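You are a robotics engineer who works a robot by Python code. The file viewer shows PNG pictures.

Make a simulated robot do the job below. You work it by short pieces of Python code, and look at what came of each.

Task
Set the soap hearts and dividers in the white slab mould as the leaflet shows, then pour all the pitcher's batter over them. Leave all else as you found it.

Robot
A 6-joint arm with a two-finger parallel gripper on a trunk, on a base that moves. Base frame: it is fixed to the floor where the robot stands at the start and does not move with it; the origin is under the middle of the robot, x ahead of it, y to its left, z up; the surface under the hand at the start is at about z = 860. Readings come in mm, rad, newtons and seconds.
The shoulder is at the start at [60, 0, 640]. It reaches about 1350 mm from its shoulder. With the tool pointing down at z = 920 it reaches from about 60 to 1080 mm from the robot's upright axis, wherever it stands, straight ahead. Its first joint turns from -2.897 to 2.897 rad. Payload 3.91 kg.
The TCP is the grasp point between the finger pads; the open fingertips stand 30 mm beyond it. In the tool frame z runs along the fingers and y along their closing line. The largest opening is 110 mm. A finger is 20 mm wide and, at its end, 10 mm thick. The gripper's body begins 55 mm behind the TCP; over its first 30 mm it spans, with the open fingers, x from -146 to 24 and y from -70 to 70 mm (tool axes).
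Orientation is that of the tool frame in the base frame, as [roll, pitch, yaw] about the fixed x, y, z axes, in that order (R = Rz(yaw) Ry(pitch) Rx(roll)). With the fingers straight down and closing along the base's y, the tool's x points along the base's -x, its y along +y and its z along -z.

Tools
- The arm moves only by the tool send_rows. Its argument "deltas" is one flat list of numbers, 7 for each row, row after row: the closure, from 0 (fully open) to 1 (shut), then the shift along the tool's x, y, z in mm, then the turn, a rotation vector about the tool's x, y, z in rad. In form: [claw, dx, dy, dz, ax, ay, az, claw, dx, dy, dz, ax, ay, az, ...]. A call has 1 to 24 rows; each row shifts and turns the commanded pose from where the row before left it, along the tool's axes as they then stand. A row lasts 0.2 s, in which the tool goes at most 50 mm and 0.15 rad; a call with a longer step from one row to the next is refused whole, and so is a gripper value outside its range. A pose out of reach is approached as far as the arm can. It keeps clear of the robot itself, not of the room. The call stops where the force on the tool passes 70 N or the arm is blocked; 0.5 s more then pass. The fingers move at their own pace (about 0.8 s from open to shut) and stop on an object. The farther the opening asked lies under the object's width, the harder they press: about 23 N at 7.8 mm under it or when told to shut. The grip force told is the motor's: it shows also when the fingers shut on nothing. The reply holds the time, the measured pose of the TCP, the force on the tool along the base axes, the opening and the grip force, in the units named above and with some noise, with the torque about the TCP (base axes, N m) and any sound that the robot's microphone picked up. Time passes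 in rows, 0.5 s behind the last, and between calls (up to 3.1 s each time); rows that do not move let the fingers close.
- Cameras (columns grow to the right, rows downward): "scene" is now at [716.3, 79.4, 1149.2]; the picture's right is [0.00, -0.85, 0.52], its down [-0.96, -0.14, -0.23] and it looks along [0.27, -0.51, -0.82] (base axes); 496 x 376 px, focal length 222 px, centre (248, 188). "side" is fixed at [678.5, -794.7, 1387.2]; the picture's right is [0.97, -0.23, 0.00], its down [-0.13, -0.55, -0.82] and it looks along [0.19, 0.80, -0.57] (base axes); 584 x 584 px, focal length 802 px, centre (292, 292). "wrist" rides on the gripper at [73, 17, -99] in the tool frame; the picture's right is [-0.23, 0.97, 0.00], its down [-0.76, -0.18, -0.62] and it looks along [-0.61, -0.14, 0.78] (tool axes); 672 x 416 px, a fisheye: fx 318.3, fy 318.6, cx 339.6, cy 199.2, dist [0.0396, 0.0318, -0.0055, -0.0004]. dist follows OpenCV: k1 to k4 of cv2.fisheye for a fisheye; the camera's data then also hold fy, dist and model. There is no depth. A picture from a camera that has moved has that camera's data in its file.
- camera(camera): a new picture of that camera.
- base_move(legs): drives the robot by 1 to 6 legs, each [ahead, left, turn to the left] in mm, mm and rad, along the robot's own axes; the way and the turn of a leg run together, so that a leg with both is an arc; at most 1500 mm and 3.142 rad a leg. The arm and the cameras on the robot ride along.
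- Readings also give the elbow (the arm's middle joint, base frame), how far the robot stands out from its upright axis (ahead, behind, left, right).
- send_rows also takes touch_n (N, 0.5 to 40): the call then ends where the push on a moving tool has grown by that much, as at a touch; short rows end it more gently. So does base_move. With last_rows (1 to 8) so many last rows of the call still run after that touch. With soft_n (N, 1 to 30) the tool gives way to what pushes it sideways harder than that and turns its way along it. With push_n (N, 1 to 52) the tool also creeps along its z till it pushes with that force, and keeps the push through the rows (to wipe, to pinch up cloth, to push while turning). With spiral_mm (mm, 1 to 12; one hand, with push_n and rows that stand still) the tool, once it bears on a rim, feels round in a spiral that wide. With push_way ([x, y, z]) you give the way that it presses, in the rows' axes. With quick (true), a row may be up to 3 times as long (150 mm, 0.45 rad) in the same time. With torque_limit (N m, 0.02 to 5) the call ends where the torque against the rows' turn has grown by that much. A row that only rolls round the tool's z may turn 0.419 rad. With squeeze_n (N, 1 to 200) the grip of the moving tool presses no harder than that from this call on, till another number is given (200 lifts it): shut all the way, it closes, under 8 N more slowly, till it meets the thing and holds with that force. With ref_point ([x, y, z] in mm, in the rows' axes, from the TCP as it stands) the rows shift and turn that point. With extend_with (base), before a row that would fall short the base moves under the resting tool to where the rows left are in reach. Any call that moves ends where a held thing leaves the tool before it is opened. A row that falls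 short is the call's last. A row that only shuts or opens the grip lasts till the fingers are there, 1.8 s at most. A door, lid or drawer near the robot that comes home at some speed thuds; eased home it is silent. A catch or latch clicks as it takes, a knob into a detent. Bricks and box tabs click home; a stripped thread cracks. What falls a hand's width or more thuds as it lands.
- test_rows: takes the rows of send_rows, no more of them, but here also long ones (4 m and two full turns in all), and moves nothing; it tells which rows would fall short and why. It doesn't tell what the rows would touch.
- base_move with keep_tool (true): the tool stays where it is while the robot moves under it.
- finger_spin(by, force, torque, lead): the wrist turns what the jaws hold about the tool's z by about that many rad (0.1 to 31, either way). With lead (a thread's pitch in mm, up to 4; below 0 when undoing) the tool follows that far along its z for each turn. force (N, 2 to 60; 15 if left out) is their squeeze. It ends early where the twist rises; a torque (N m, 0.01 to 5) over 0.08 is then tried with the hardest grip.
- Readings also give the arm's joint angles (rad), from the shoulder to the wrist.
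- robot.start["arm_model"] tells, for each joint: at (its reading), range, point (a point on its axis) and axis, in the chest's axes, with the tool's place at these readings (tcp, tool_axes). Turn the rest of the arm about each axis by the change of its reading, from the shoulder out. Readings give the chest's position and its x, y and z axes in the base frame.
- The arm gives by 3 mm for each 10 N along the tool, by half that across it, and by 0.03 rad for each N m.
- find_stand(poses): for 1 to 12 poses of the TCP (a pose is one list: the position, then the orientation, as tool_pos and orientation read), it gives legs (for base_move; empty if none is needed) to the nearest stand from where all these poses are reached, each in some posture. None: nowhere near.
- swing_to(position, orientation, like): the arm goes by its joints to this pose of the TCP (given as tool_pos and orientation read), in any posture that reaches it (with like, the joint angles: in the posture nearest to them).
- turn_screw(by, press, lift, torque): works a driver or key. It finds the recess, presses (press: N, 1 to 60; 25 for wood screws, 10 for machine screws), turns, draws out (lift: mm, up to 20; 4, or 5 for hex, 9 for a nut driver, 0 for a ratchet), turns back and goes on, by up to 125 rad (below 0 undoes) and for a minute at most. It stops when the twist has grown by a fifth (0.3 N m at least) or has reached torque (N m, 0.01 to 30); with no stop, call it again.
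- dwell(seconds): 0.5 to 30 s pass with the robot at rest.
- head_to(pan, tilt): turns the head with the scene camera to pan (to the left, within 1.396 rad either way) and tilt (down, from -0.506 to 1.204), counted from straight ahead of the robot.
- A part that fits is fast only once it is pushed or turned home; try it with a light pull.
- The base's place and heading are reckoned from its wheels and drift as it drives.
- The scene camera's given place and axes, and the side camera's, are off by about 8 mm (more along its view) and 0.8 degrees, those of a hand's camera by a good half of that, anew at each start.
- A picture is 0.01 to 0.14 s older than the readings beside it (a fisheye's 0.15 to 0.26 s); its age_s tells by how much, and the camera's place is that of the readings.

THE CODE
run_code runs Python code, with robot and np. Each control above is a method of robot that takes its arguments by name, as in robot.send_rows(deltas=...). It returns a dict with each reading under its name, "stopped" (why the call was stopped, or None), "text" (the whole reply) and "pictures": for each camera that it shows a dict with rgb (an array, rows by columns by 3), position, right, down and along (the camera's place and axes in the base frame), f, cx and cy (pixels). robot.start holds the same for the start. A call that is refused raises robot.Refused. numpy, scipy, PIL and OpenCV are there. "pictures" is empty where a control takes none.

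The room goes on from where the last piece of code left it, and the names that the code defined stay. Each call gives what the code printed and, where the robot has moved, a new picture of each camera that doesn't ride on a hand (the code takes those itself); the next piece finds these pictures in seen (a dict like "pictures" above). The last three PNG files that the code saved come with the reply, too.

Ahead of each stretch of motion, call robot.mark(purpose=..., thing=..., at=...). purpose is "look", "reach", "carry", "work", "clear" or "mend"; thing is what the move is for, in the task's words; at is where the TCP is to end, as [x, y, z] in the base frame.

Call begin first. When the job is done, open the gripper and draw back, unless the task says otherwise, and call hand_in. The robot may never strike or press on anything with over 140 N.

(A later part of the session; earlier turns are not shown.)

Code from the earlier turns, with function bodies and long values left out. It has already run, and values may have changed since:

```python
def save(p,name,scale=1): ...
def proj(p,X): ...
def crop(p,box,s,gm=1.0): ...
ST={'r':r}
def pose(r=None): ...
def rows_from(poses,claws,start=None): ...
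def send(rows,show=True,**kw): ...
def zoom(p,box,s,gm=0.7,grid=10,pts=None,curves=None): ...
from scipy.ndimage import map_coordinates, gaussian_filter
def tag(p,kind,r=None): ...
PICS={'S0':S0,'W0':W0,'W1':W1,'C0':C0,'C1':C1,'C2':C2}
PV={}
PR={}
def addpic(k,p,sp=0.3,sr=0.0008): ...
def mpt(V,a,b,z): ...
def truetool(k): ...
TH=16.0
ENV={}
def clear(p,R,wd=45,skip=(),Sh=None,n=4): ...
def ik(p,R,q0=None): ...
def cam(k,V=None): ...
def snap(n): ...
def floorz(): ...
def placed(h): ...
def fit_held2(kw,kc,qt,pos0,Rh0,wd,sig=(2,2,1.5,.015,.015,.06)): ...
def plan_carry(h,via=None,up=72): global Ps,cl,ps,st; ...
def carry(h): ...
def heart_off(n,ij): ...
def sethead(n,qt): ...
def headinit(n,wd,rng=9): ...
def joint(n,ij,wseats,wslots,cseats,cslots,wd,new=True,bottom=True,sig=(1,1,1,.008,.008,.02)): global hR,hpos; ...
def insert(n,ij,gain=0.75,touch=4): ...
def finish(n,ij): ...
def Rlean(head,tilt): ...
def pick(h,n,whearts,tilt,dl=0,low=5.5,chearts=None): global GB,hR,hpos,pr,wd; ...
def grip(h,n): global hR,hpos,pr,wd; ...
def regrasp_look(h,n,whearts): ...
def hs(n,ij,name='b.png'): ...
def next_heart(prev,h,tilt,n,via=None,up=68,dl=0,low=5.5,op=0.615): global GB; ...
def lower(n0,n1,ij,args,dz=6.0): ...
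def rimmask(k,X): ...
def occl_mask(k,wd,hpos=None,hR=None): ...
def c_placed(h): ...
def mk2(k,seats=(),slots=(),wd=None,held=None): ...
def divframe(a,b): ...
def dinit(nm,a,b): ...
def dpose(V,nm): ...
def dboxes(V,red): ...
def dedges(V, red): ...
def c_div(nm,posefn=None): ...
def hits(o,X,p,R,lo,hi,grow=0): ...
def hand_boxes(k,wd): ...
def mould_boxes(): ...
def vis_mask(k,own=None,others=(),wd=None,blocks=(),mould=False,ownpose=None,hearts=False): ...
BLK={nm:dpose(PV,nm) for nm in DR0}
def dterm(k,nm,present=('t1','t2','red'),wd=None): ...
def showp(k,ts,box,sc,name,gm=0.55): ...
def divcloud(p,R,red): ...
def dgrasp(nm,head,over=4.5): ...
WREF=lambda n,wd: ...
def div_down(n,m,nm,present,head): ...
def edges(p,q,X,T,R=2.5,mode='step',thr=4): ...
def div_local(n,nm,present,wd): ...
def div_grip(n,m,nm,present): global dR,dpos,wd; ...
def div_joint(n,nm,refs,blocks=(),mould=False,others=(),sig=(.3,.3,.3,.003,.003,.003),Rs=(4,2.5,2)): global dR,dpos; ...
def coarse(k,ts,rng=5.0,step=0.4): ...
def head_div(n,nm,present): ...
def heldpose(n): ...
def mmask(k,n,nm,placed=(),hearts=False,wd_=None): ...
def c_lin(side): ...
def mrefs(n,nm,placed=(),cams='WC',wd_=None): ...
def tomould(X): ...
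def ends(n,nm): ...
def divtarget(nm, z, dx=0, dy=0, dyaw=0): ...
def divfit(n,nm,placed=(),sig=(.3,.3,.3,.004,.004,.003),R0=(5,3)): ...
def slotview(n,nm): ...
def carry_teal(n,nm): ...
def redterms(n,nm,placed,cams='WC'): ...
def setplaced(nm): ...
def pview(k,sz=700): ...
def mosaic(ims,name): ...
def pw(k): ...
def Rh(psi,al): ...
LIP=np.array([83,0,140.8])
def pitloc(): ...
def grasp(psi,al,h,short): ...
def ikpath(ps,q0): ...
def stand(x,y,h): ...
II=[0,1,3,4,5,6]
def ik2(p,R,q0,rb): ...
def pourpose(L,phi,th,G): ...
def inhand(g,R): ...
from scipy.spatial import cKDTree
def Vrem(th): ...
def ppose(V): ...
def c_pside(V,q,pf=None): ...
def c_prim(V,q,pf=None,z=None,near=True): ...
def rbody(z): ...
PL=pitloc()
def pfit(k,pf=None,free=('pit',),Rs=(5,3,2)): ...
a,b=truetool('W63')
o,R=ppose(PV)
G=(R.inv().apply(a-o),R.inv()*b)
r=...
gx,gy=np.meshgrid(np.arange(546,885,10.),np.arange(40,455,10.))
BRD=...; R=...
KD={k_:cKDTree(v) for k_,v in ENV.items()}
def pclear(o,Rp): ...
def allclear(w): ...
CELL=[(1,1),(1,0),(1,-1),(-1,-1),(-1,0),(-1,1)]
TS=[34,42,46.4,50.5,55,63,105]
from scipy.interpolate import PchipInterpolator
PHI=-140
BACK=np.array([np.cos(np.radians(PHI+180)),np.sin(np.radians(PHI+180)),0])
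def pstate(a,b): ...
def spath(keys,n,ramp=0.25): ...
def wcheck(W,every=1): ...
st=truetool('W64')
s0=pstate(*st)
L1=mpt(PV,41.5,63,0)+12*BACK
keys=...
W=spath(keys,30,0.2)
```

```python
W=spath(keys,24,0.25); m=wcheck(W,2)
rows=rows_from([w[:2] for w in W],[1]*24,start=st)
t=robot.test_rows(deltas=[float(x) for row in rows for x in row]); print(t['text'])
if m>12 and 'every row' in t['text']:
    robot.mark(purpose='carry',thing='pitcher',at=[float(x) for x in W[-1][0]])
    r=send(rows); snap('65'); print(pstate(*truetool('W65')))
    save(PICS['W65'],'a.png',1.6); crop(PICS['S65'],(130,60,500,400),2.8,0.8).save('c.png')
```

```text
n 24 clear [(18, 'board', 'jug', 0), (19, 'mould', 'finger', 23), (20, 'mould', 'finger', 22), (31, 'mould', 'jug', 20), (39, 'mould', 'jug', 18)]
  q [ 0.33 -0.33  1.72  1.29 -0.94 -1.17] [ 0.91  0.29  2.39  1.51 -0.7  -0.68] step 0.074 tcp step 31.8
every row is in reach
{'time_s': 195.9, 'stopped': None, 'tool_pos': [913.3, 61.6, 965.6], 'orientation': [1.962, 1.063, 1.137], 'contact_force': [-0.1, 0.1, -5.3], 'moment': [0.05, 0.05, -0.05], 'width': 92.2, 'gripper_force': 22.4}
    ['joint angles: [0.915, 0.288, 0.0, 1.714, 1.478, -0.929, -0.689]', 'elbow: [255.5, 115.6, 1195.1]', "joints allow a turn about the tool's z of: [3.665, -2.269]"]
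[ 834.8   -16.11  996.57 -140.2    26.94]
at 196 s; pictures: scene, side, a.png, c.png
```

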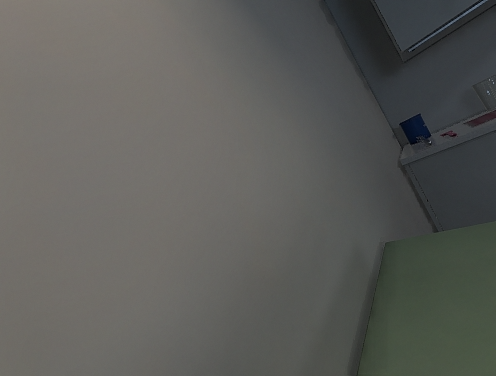

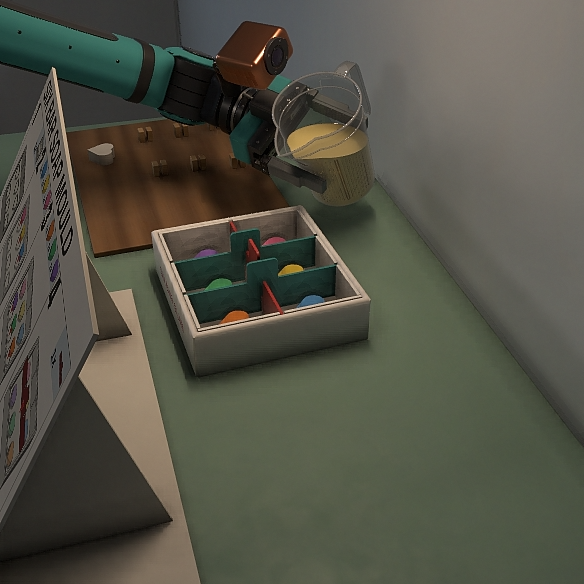

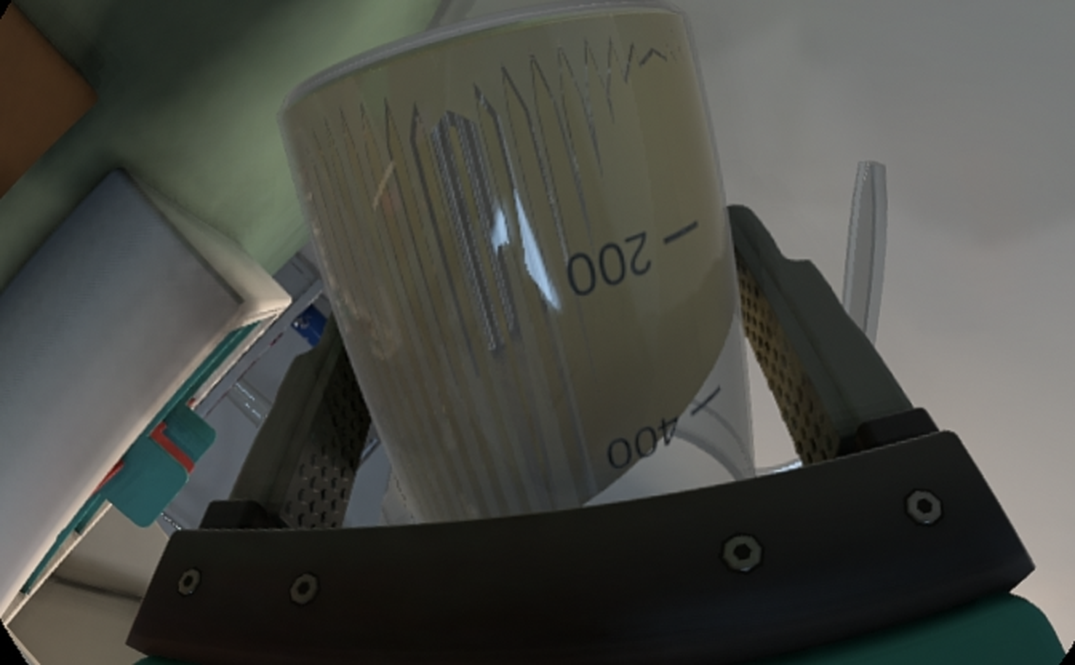

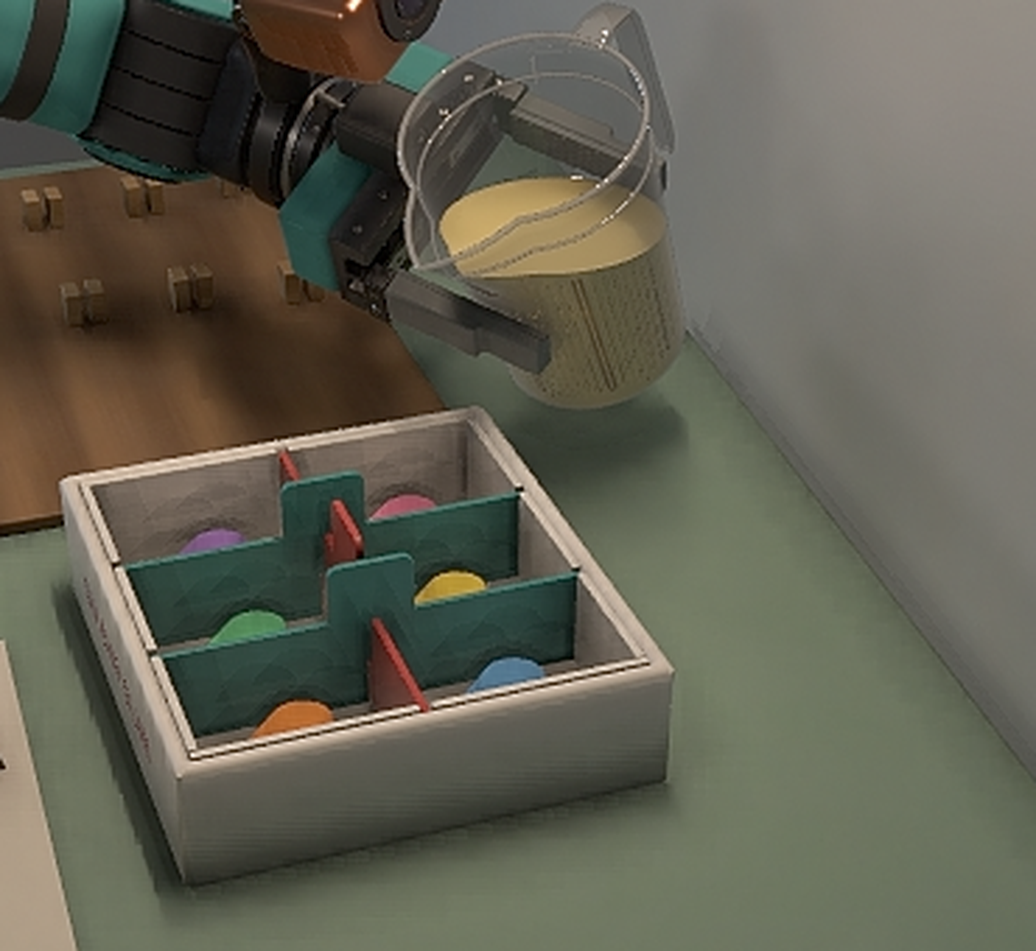

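```python
def jugpose(n):
    a,b=truetool('W'+n); Rp=b*G[1].inv(); return a-Rp.apply(G[0]),Rp
def jugover(n,box=(230,40,400,230),sc=5.5,name='c.png',extra=()):
    o,Rp=jugpose(n); q=cam('S'+n); A=np.radians(np.arange(40,321,10)); r1=52.6
    P=np.r_[Rp.apply(np.c_[r1*np.cos(A),r1*np.sin(A),0*A+140.7])+o,[Rp.apply(LIP)+o],c_pside(PV,q,lambda V:(o,Rp))[0][::2]]
    if len(extra): P=np.r_[P,extra]
    im=zoom(PICS['S'+n],box,sc,0.75,pts=proj(q,P))
    if name: im.save(name)
    return im
jugover('65')
k='W65'; q=cam(k); P=[mpt(PV,x,y,z) for x,y in ((92,104),(-92,104),(92,-104)) for z in (861,914.5)]
for nm in ('red','t1','t2'):
    p,R=dpose(PV,nm); P+=list(R.apply([[s,0,63.7] for s in (-12,0,12)]+[[s,0,z] for s in (-17,17) for z in (48,56)])+p)
o,Rp=jugpose('65'); P=np.r_[P,c_pside(PV,q,lambda V:(o,Rp))[0]]
zoom(PICS[k],(0,0,500,400),2.4,0.6,pts=proj(q,P)).save('a.png')
```

```text
at 196 s; pictures: c.png, a.png
```

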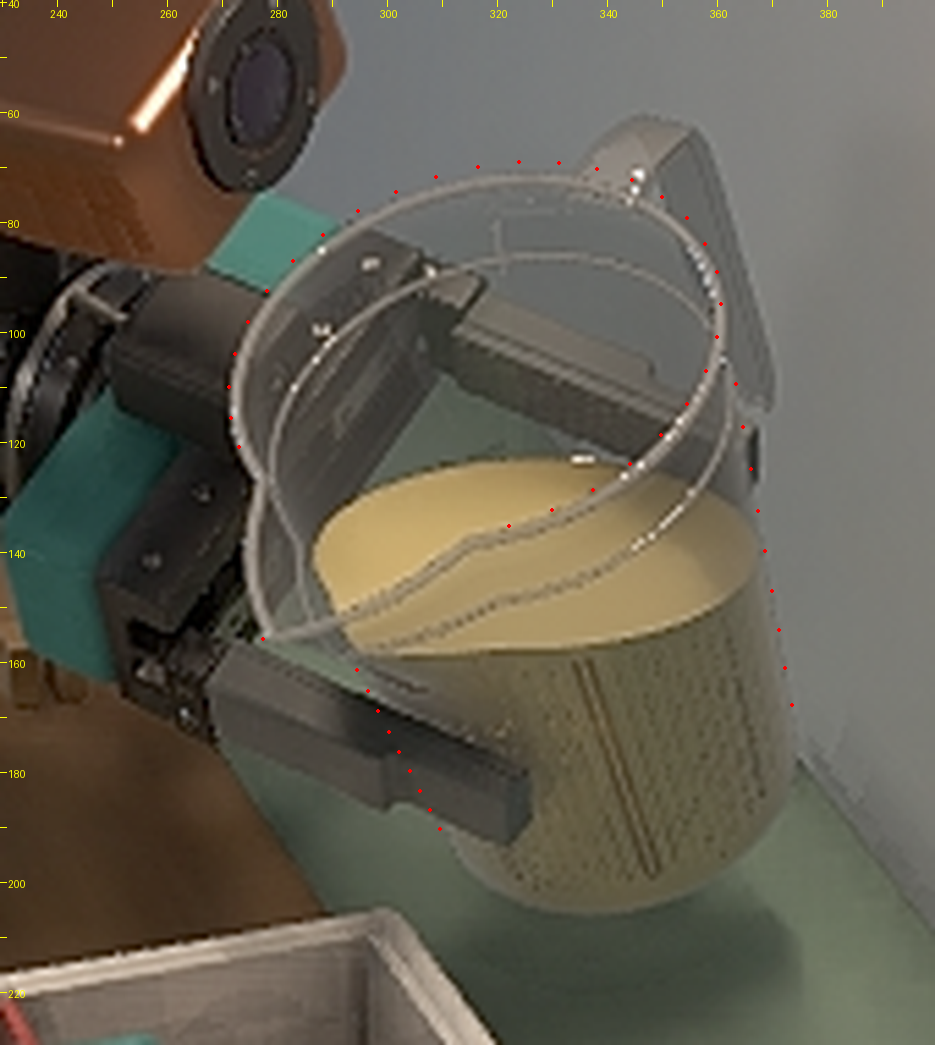

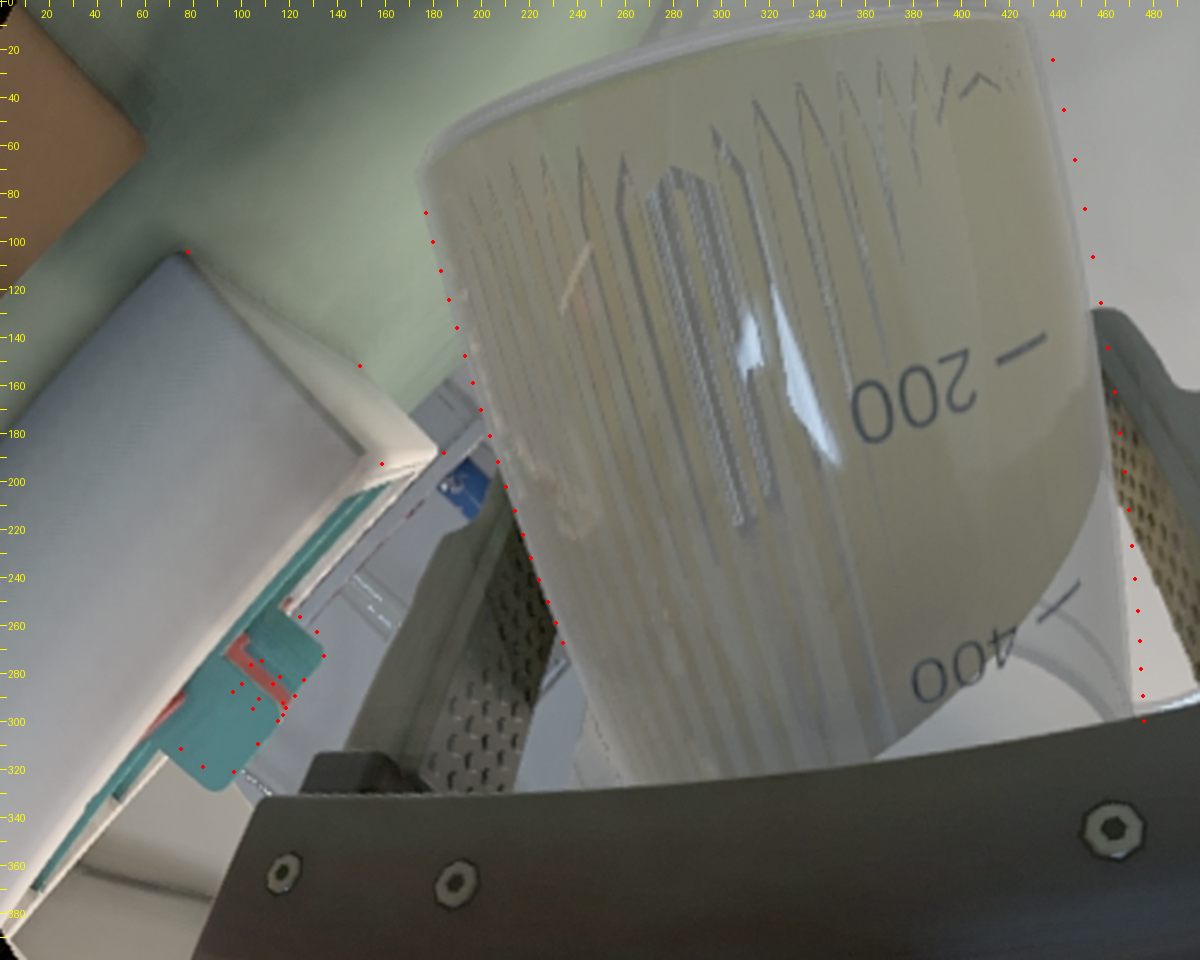

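```python
CMD=[np.array(keys[-1],float)]
def lipat(i,j,back=12): return (mpt(PV,41.5*i,63*j,0)+back*BACK+LCOR)[:2]
LCOR=np.array([-1.,-2.,0])
def pmove(segs,hold=0,go=True,**kw):
    # segs: (rows, [x,y,z,phi,theta]); piecewise linear, lightly smoothed
    K=[CMD[0]]
    for n_,k_ in segs: k0=K[-1]; K+=[k0+(np.array(k_,float)-k0)*(i+1)/n_ for i in range(n_)]
    K=np.array(K); Ks=K.copy(); Ks[1:-1]=0.25*K[:-2]+0.5*K[1:-1]+0.25*K[2:]
    W=[pourpose(k_[:3],k_[3],k_[4],G) for k_ in Ks]; m=wcheck(W,2)
    if not go: return
    assert m>=11
    r=send(rows_from([w[:2] for w in W[1:]],[1]*(len(W)-1),start=W[0][:2])+[[1,0,0,0,0,0,0]]*hold,**kw); CMD[0]=K[-1]; return r
def qsnap(n):
    s_=tag(robot.camera(camera='side')['pictures']['side'],'side'); addpic('W'+n,tag(robot.camera(camera='wrist')['pictures']['wrist'],'wrist')); s_['ep']=0; PICS['S'+n]=s_; PV['pic_S'+n]=np.zeros(6); PR['pic_S'+n]=(np.zeros(6),np.full(6,1e-5))
    s=pstate(*truetool('W'+n)); print('lip in mould',tomould(s[:3])[0],s[3:])
    crop(PICS['S'+n],(140,80,420,380),3.4,0.8).save('c.png'); save(PICS['W'+n],'a.png',1.5)
robot.mark(purpose='work',thing='batter',at=[float(x) for x in pourpose(np.r_[lipat(1,1),975],PHI,42,G)[0]])
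r=pmove([(8,np.r_[lipat(1,1),981,PHI,34]),(12,np.r_[lipat(1,1),975,PHI,38.5])]); qsnap('66')
```

```text
n 21 clear [(17, 'mould', 'finger', 8), (17, 'mould', 'finger', 10), (18, 'mould', 'finger', 4), (18, 'mould', 'finger', 6), (18, 'mould', 'finger', 12)]
  q [ 0.91  0.28  1.72  1.42 -0.93 -0.68] [ 0.92  0.28  1.74  1.47 -0.91 -0.44] step 0.019 tcp step 0.5
{'time_s': 200.4, 'stopped': None, 'tool_pos': [915.7, 62.3, 963.8], 'orientation': [1.832, 0.878, 1.032], 'contact_force': [0.3, 0.0, -4.7], 'moment': [0.02, 0.06, -0.01], 'width': 92.2, 'gripper_force': 22.3}
    ['joint angles: [0.918, 0.286, 0.0, 1.73, 1.426, -0.902, -0.452]', 'elbow: [255.1, 113.6, 1196.6]', "joints allow a turn about the tool's z of: [3.316, -2.443]"]
lip in mould [ 53.12  70.2  972.92] [-140.06   38.47]
at 201 s; pictures: scene, side, c.png, a.png
```

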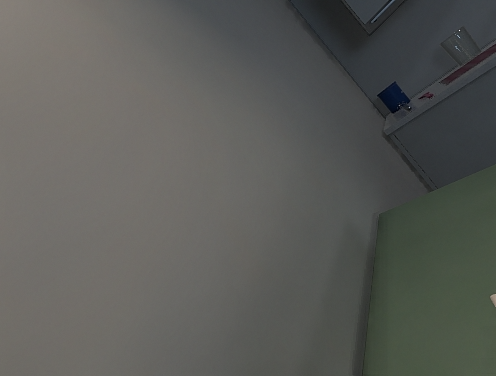

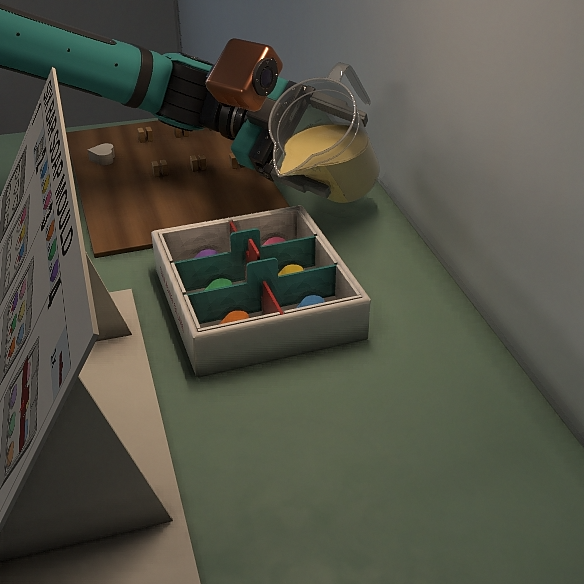

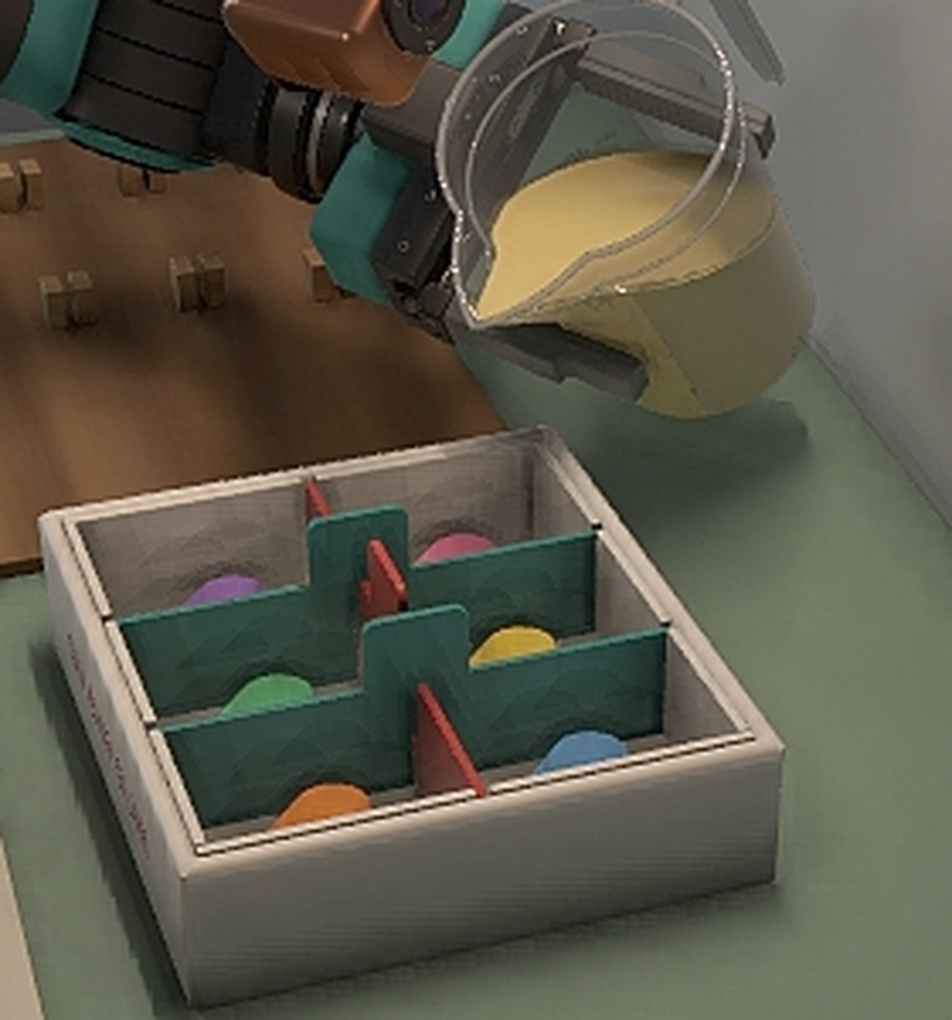

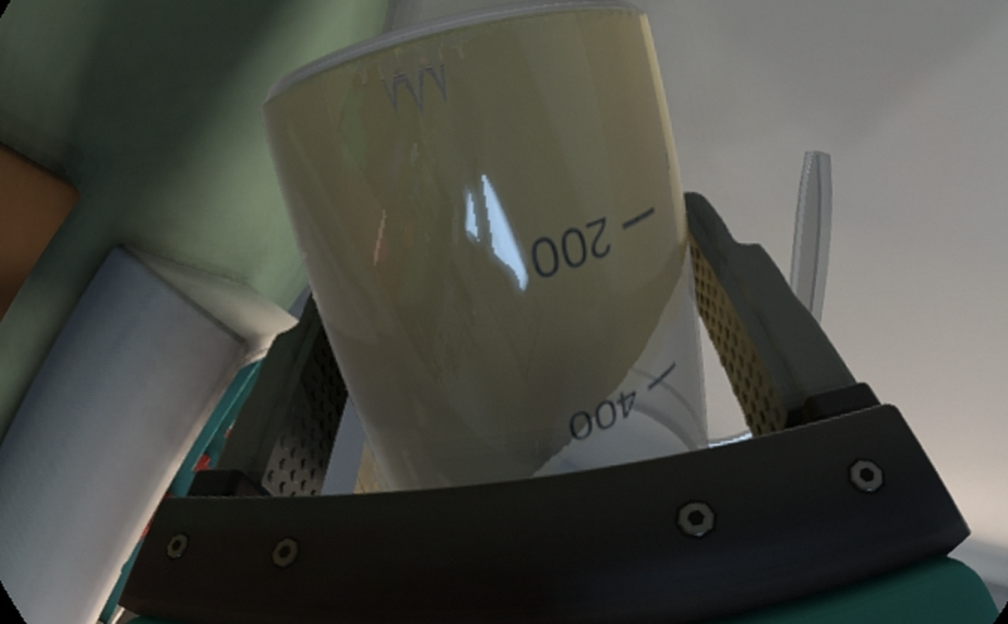

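```python
r=pmove([(8,np.r_[lipat(1,1,10),970,PHI,45])]); qsnap('67')
```

```text
n 9 clear [(19, 'mould', 'finger', 0), (20, 'mould', 'finger', 2), (21, 'mould', 'finger', 4), (22, 'mould', 'finger', 6), (22, 'mould', 'finger', 8)]
  q [ 0.92  0.27  1.74  1.39 -0.91 -0.44] [ 0.92  0.28  1.74  1.42 -0.9  -0.32] step 0.015 tcp step 1.0
{'time_s': 205.7, 'stopped': None, 'tool_pos': [914.2, 61.9, 972.0], 'orientation': [1.771, 0.767, 0.987], 'contact_force': [0.2, 0.6, -5.4], 'moment': [0.0, 0.05, 0.0], 'width': 92.2, 'gripper_force': 22.6}
    ['joint angles: [0.922, 0.276, 0.0, 1.737, 1.391, -0.892, -0.318]', 'elbow: [250.3, 110.9, 1197.9]', "joints allow a turn about the tool's z of: [3.316, -2.618]"]
lip in mould [ 52.12  70.07 966.96] [-140.     45.16]
at 206 s; pictures: scene, side, c.png, a.png
```

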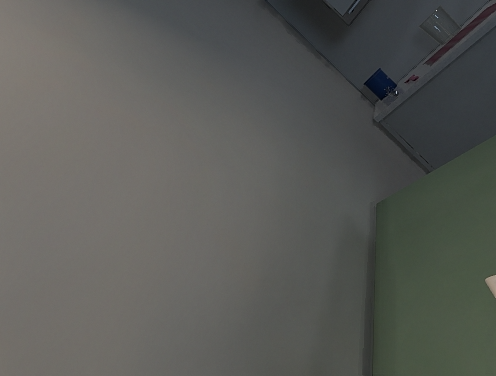

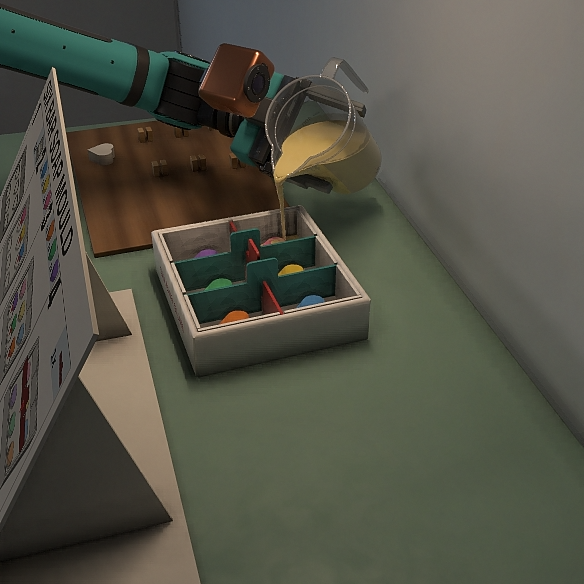

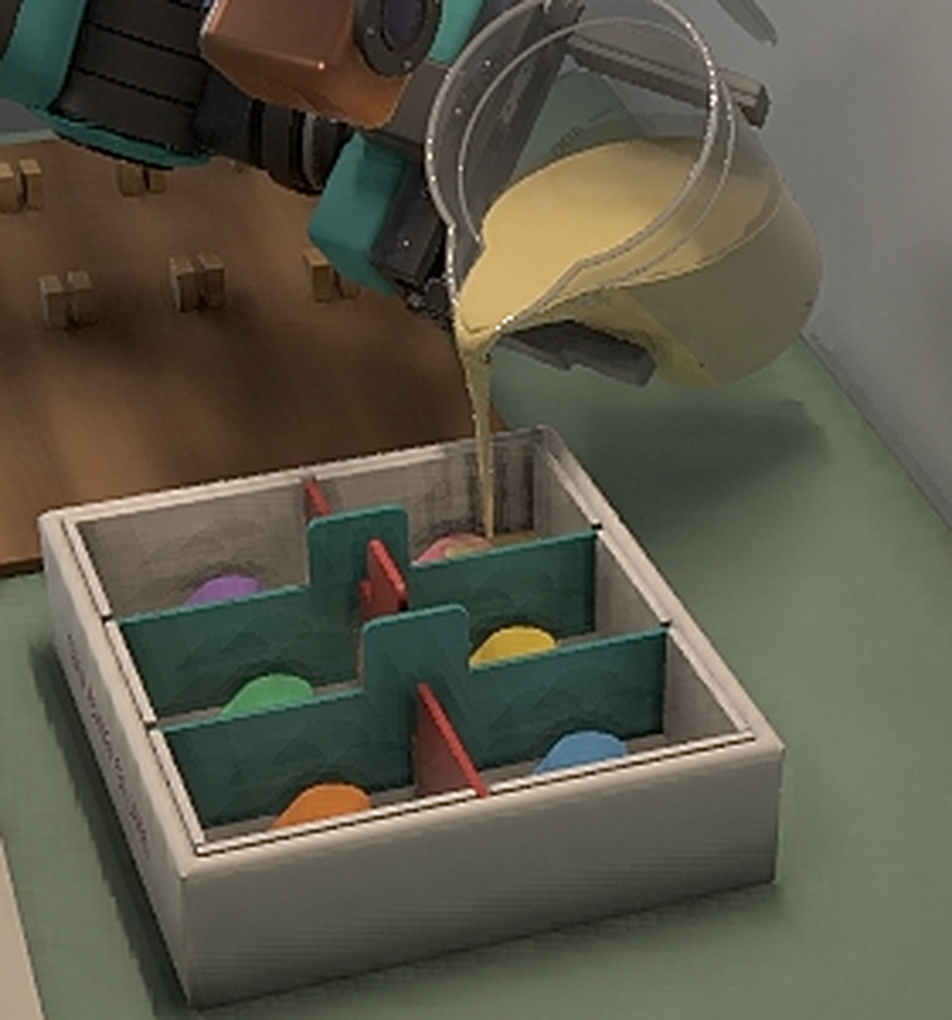

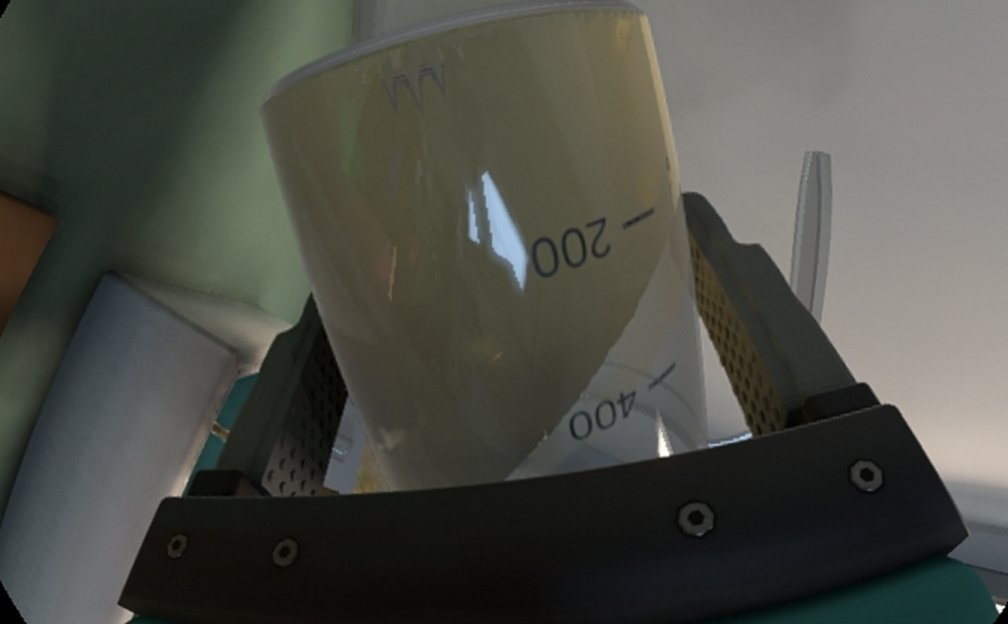

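```python
xs=np.arange(-55,85,1.)+.5; ys=np.arange(-55,55,1.)+.5; zs=np.arange(2,141,1.)+.5
X_,Y_,Z_=np.meshgrid(xs,ys,zs,indexing='ij'); aa=np.abs(np.arctan2(Y_,X_))
ins=np.hypot(X_,Y_)<rbody(Z_)-1.5+np.maximum(0,(Z_-82)/58)**1.3*30*np.maximum(0,1-aa/0.62)**1.5
VOX=np.c_[X_[ins],Y_[ins],Z_[ins]].astype(np.float32)
def level(n,show=True):
    k='W'+n; o,Rp=jugpose(n); up=Rp.inv().apply([0,0,1]); q=cam(k); im=np.asarray(PICS[k]['rgb']).astype(float); yel=gaussian_filter((im[...,0]+im[...,1])/2-im[...,2],1)/(gaussian_filter(im.mean(-1),1)+10)
    A=np.radians(np.linspace(-150,-50,40)); best=[]
    def curve(h):
        z=np.full(len(A),60.)
        for _ in range(6): r_=rbody(z)-1.5; z=(h-up[0]*r_*np.cos(A)-up[1]*r_*np.sin(A))/up[2]
        return np.c_[r_*np.cos(A),r_*np.sin(A),z]
    m0=vis_mask(k,None,(),92)
    for h in np.arange(-40,90,0.5):
        C=curve(h); X1=Rp.apply(curve(h-1))+o; X2=Rp.apply(curve(h+1))+o; u1,u2=proj(q,X1),proj(q,X2)
        ok=(C[:,2]>5)&(C[:,2]<100)&(u1[:,1]>3)&(u2[:,1]<300)&(u1[:,1]<300)
        if ok.sum()>=4: best.append((np.sum(map_coordinates(yel,u1[ok].T[::-1],order=1)-map_coordinates(yel,u2[ok].T[::-1],order=1))/(ok.sum()+4),h))
    sc,h=max(best); V=(VOX@up<h).sum()/1000; print(n,'score %.2f'%sc,'V',V,'head over lip %.1f'%(h-LIP@up))
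    if show: zoom(PICS[k],(160,0,500,330),2.4,0.6,pts=proj(q,Rp.apply(curve(h))+o)).save('b.png')
    return V
for n_ in ('65','66','67'): level(n_)
```

```text
65 score 0.08 V 490.744 head over lip -15.9
66 score 0.08 V 510.872 head over lip 5.4
67 score 0.08 V 495.109 head over lip 14.6
at 206 s; pictures: b.png
```

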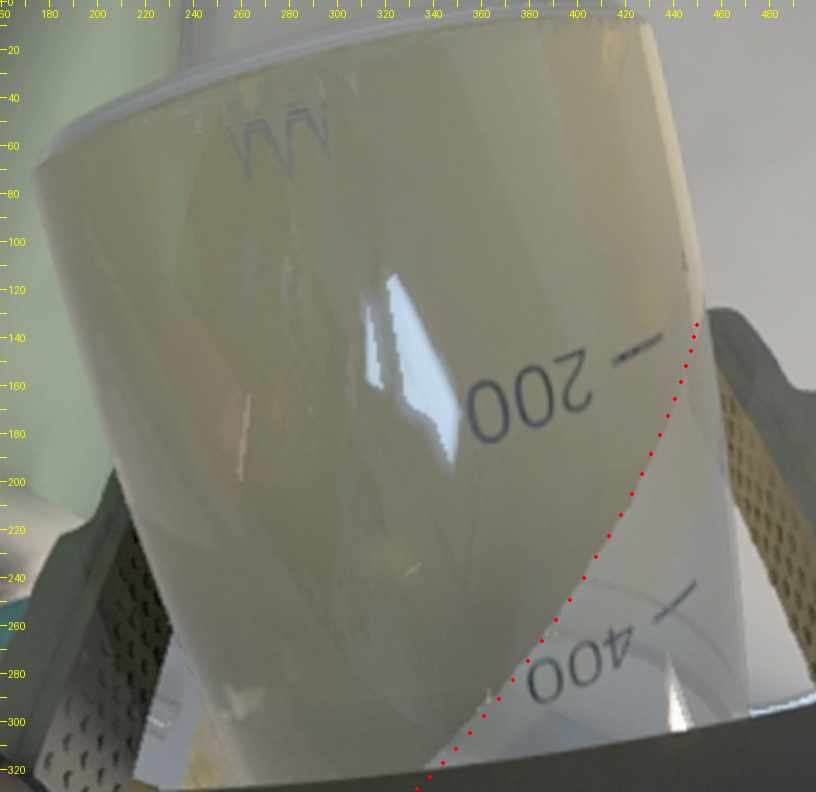

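```python
THG=np.arange(34,121,2.); sub=VOX[::7]; HT=[]
for t_ in THG:
    up=np.array([-np.sin(np.radians(t_)),0,np.cos(np.radians(t_))]); HT.append(np.sort(sub@up)-LIP@up)
def headof(V,th):
    i=min(max(int(V*1000/7),0),len(sub)-1); return float(np.interp(th,THG,[h_[i] for h_ in HT]))
def thfor(V,hd):
    i=min(max(int(V*1000/7),0),len(sub)-1); return float(np.interp(hd,np.maximum.accumulate([h_[i] for h_ in HT]),THG))
KQ=[12/9.6**2]
def Qof(V,th): return KQ[0]*max(0,headof(V,th)-5)**2
VT=510*(1-np.arange(1,7)/6); print([round(thfor(v,15),1) for v in VT[:-1]])
ZC=[968,972,967,972,961,950]; LOG=[]
def meas(n):
    qsnap(n); V=level(n); t_=PICS['W'+n].get('r',{}).get('time_s'); LOG.append((n,V,CMD[0][4],ST['r']['time_s'])); return V
def nextcell(V,c,hd=16.5,after=4,go=True):
    # tilt so that the head stays near hd; leave cell c when its share is out
    th=CMD[0][4]; ths=[]; hist=[th,th]
    while V>VT[c]+Qof(V,th)*0.85 and len(ths)<24-6-after:
        th=min(th+0.5,max(th,thfor(V,hd))); ths.append(th); hist.append(th); V-=Qof(V,hist[-3])*0.2
    n1=len(ths); segs=[(1,np.r_[CMD[0][:2]+(lipat(*CELL[c],4)-CMD[0][:2])*(i+1)/n1,CMD[0][2]+(max(ZC[c],ZC[c+1])-CMD[0][2])*(i+1)/n1,PHI,t_]) for i,t_ in enumerate(ths)]
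    print('rows in cell',n1,'V at leaving',V)
    V2=V-Qof(V,th)*1.2; th2=max(th,thfor(V2,hd)); segs.append((6,np.r_[lipat(*CELL[c+1],4),ZC[c+1],PHI,th2]))
    if after: segs.append((after,np.r_[lipat(*CELL[c+1],4),ZC[c+1],PHI,max(th2,thfor(V2-15*0.2*after,hd))]))
    return pmove(segs,go=go)
V=meas('68')
r=nextcell(V,0); V=meas('69')
```

```text
[49.3, 53.4, 57.5, 61.9, 67.4]
lip in mould [ 52.11  70.07 967.07] [-140.     45.15]
68 score 0.08 V 461.224 head over lip 11.5
rows in cell 11 V at leaving 438.4455540521525
n 22 clear [(16, 'mould', 'body', 18), (16, 'mould', 'body', 20), (16, 'mould', 'body', 21), (19, 'mould', 'finger', 14), (20, 'mould', 'body', 16)]
  q [ 0.92  0.25  1.74  1.32 -0.9  -0.32] [ 1.02  0.27  1.76  1.39 -0.8  -0.19] step 0.015 tcp step 10.5
{'time_s': 216.7, 'stopped': None, 'tool_pos': [912.0, -5.4, 987.0], 'orientation': [1.742, 0.665, 0.97], 'contact_force': [-0.8, 0.4, -4.8], 'moment': [-0.01, 0.05, 0.0], 'width': 92.2, 'gripper_force': 21.8}
    ['joint angles: [1.018, 0.253, 0.0, 1.747, 1.325, -0.794, -0.197]', 'elbow: [240.5, 94.1, 1200.9]', "joints allow a turn about the tool's z of: [3.142, -2.793]"]
lip in mould [ 47.3    4.44 968.92] [-139.96   51.02]
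69 score 0.09 V 395.694 head over lip 15.4
at 217 s; pictures: scene, side, c.png, a.png, b.png
```

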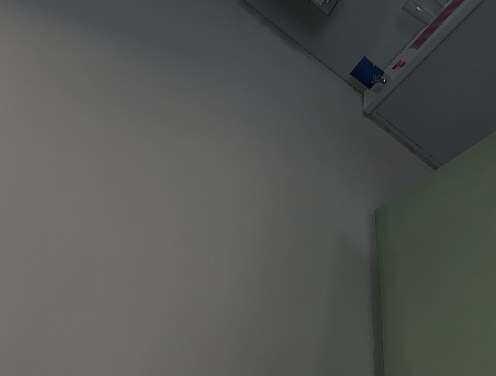

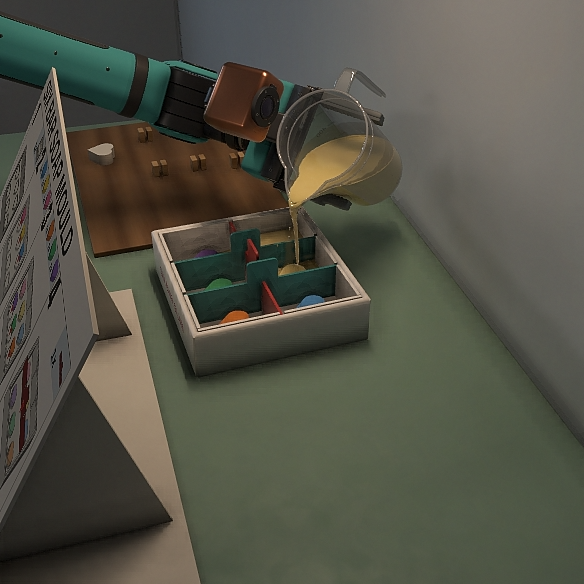

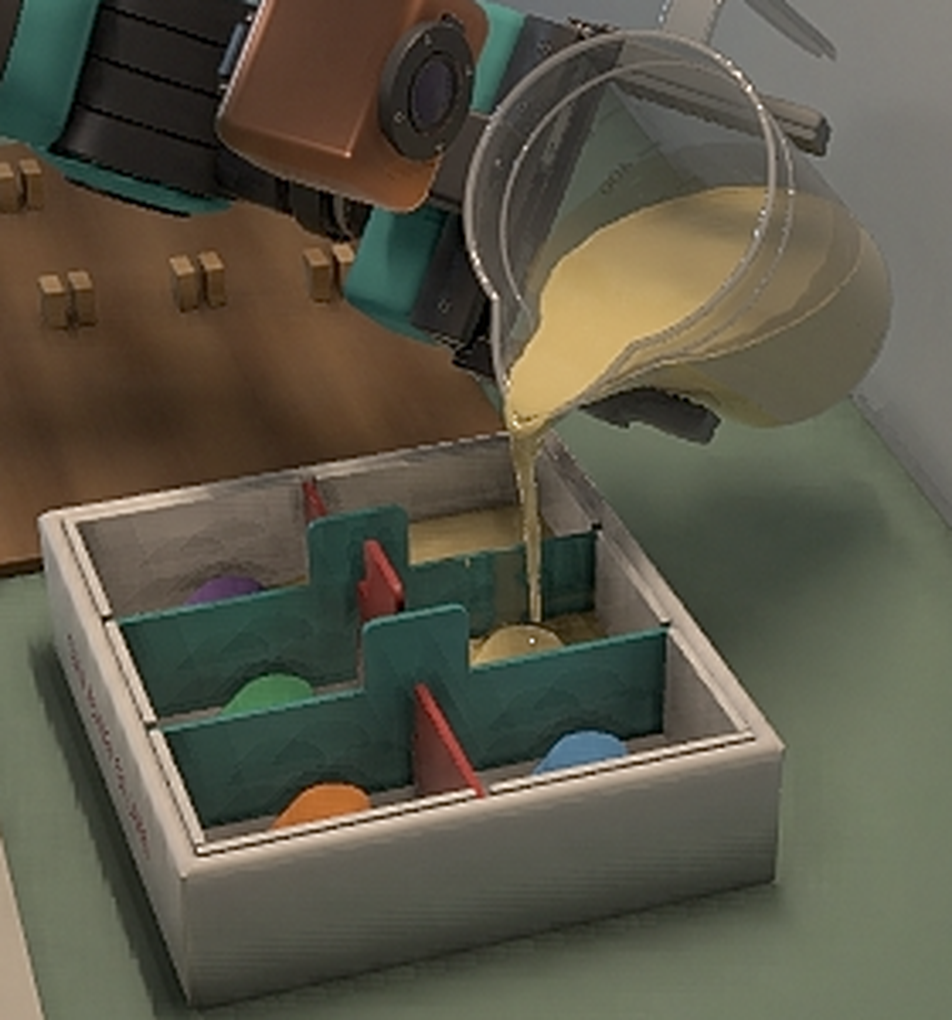

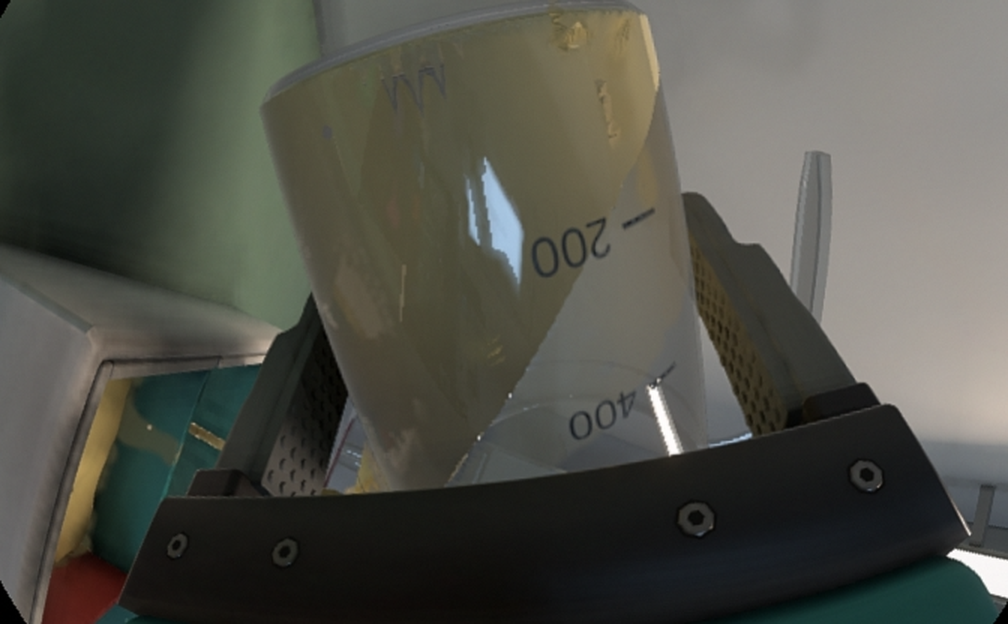

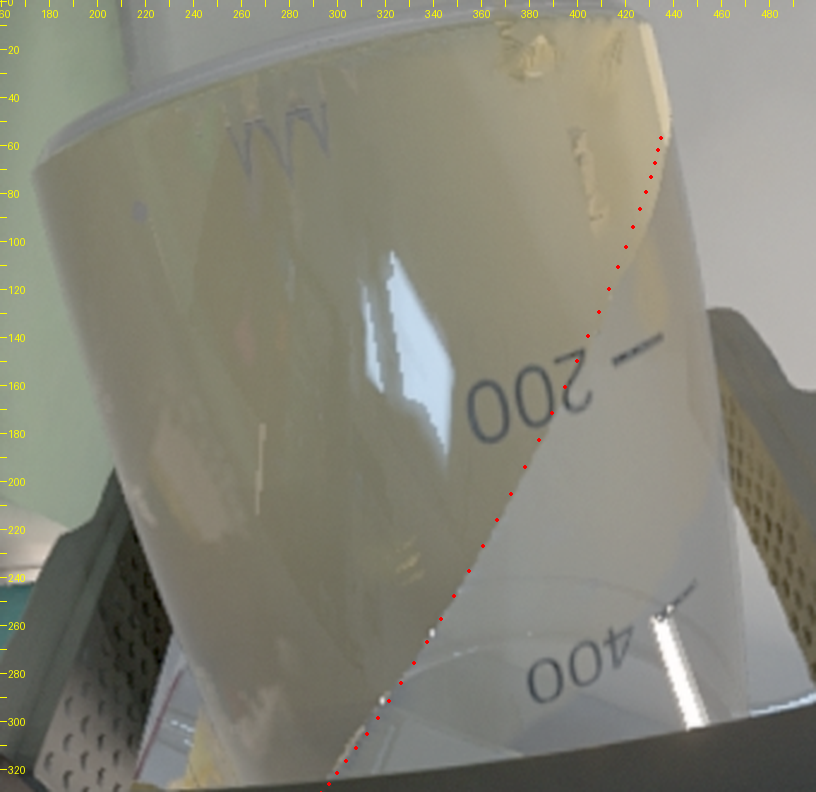

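```python
def cellview(n,name='c.png'):
    q=cam('S'+n); P=[]
    for (i,j) in CELL:
        yy=93 if j==1 else 63*j+30
        P+=[mpt(PV,i*41.5+s,yy,floorz()+z) for s in (20,) for z in (0,5,10,15,20,25,30)]
    zoom(PICS['S'+n],(150,200,375,340),5.5,0.7,pts=proj(q,P)).save(name)
def cell_level(n,i,j):
    q=cam('S'+n); yy=93 if j==1 else 63*j+30; im=np.asarray(PICS['S'+n]['rgb']).astype(float); zz=np.arange(2,40,.25); out=[]
    for s in np.linspace(-12,30,8)*i if i>0 else np.linspace(-30,12,8):
        uv=proj(q,[mpt(PV,i*41.5+s,yy,floorz()+z) for z in zz]); c=np.stack([map_coordinates(im[...,k_],uv.T[::-1],order=1) for k_ in range(3)],1); y_=(c[:,0]-c[:,2])/(c.mean(1)+10)
        out.append(zz[4:-4][np.argmax(y_[:-8]-y_[8:])])
    return np.round(np.median(out),1),np.round(out)
print(cell_level('69',1,1),TH); cellview('69')
def simV(V,ths,k):
    for t_ in ths: V-=k*max(0,headof(V,t_)-5)**2*0.2
    return V
for k_ in (0.14,0.16,0.18):
    V1=simV(495,[45.15]*16,k_); V2=simV(V1,[45.15]*16,k_); V3=simV(V2,list(np.linspace(45.15,48.3,11))+list(np.linspace(48.5,51,10))+[51.]*1,k_); print(k_,V1,V2,V3,simV(V3,[51.]*16,k_))
```

```text
(np.float64(18.4), array([ 3., 18., 19., 18., 18., 19., 18., 18.])) 16.0
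0.14 465.21162638993 448.9873612238986 398.47214377631434 361.9435215744527
0.16 462.2593618827491 445.54222050968735 392.65506256498094 355.7004987073837
0.18 459.53129724625273 442.4847932847149 387.5371415896876 350.38551653851505
at 217 s; pictures: c.png
```

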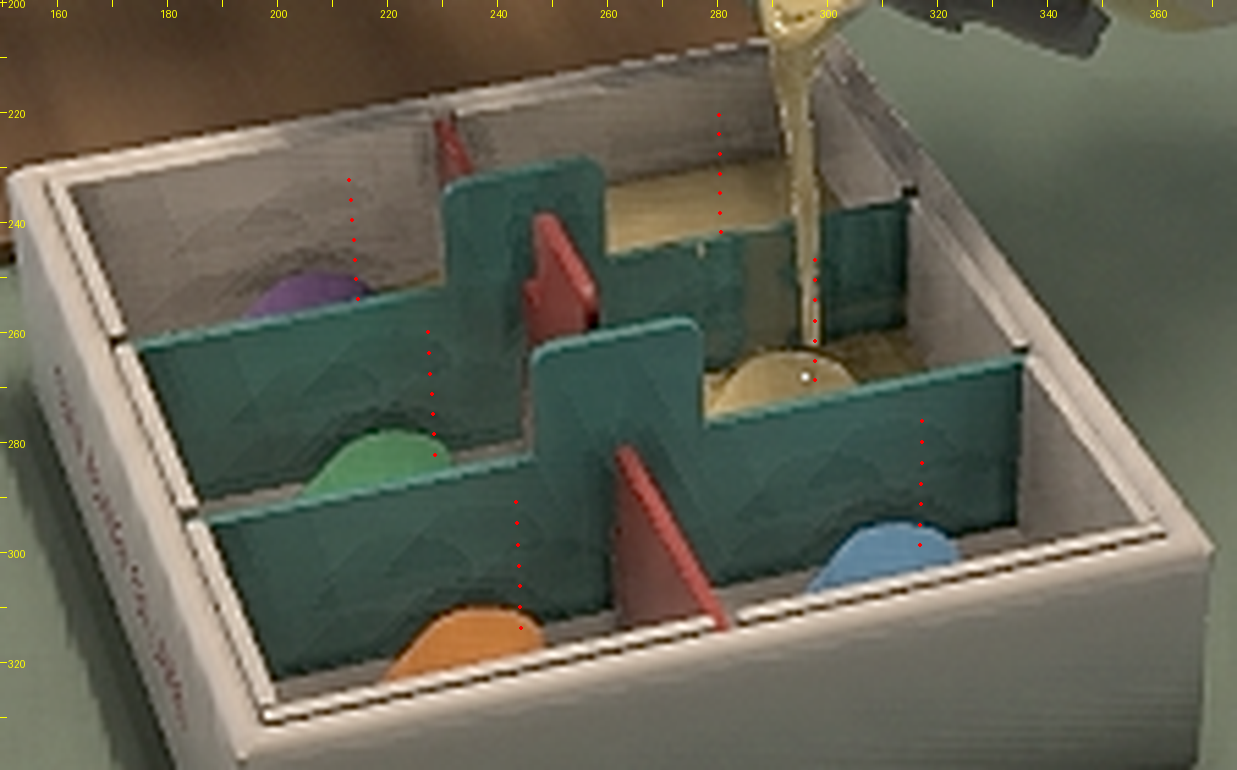

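```python
KQ[0]=0.155; VT=np.array([418,334,251,167,84,0.])
V=simV(395.7,[51.]*16,KQ[0]); print(V)
r=nextcell(V,1,after=4); V=meas('70'); cellview('70','b.png'); print([cell_level('70',*c)[0] for c in CELL])
```

```text
357.94102841363934
rows in cell 5 V at leaving 347.8196099359713
n 16 clear [(16, 'mould', 'body', 0), (18, 'mould', 'body', 2), (19, 'mould', 'body', 4), (20, 'mould', 'body', 6), (20, 'mould', 'body', 10)]
  q [ 1.01  0.24  1.75  1.23 -0.81 -0.19] [ 1.11  0.25  1.76  1.32 -0.72 -0.06] step 0.015 tcp step 10.6
{'time_s': 223.1, 'stopped': None, 'tool_pos': [917.8, -69.6, 990.2], 'orientation': [1.709, 0.592, 0.944], 'contact_force': [0.3, 0.3, -2.7], 'moment': [-0.01, 0.03, -0.02], 'width': 92.1, 'gripper_force': 22.9}
    ['joint angles: [1.107, 0.255, 0.0, 1.742, 1.236, -0.721, -0.068]', 'elbow: [241.4, 73.1, 1200.4]', "joints allow a turn about the tool's z of: [2.967, -2.793]"]
lip in mould [ 46.49 -58.5  965.31] [-140.25   55.53]
70 score 0.10 V 321.578 head over lip 17.2
[np.float64(16.4), np.float64(17.8), np.float64(8.9), np.float64(15.6), np.float64(26.5), np.float64(8.2)]
at 223 s; pictures: scene, side, c.png, a.png, b.png
```

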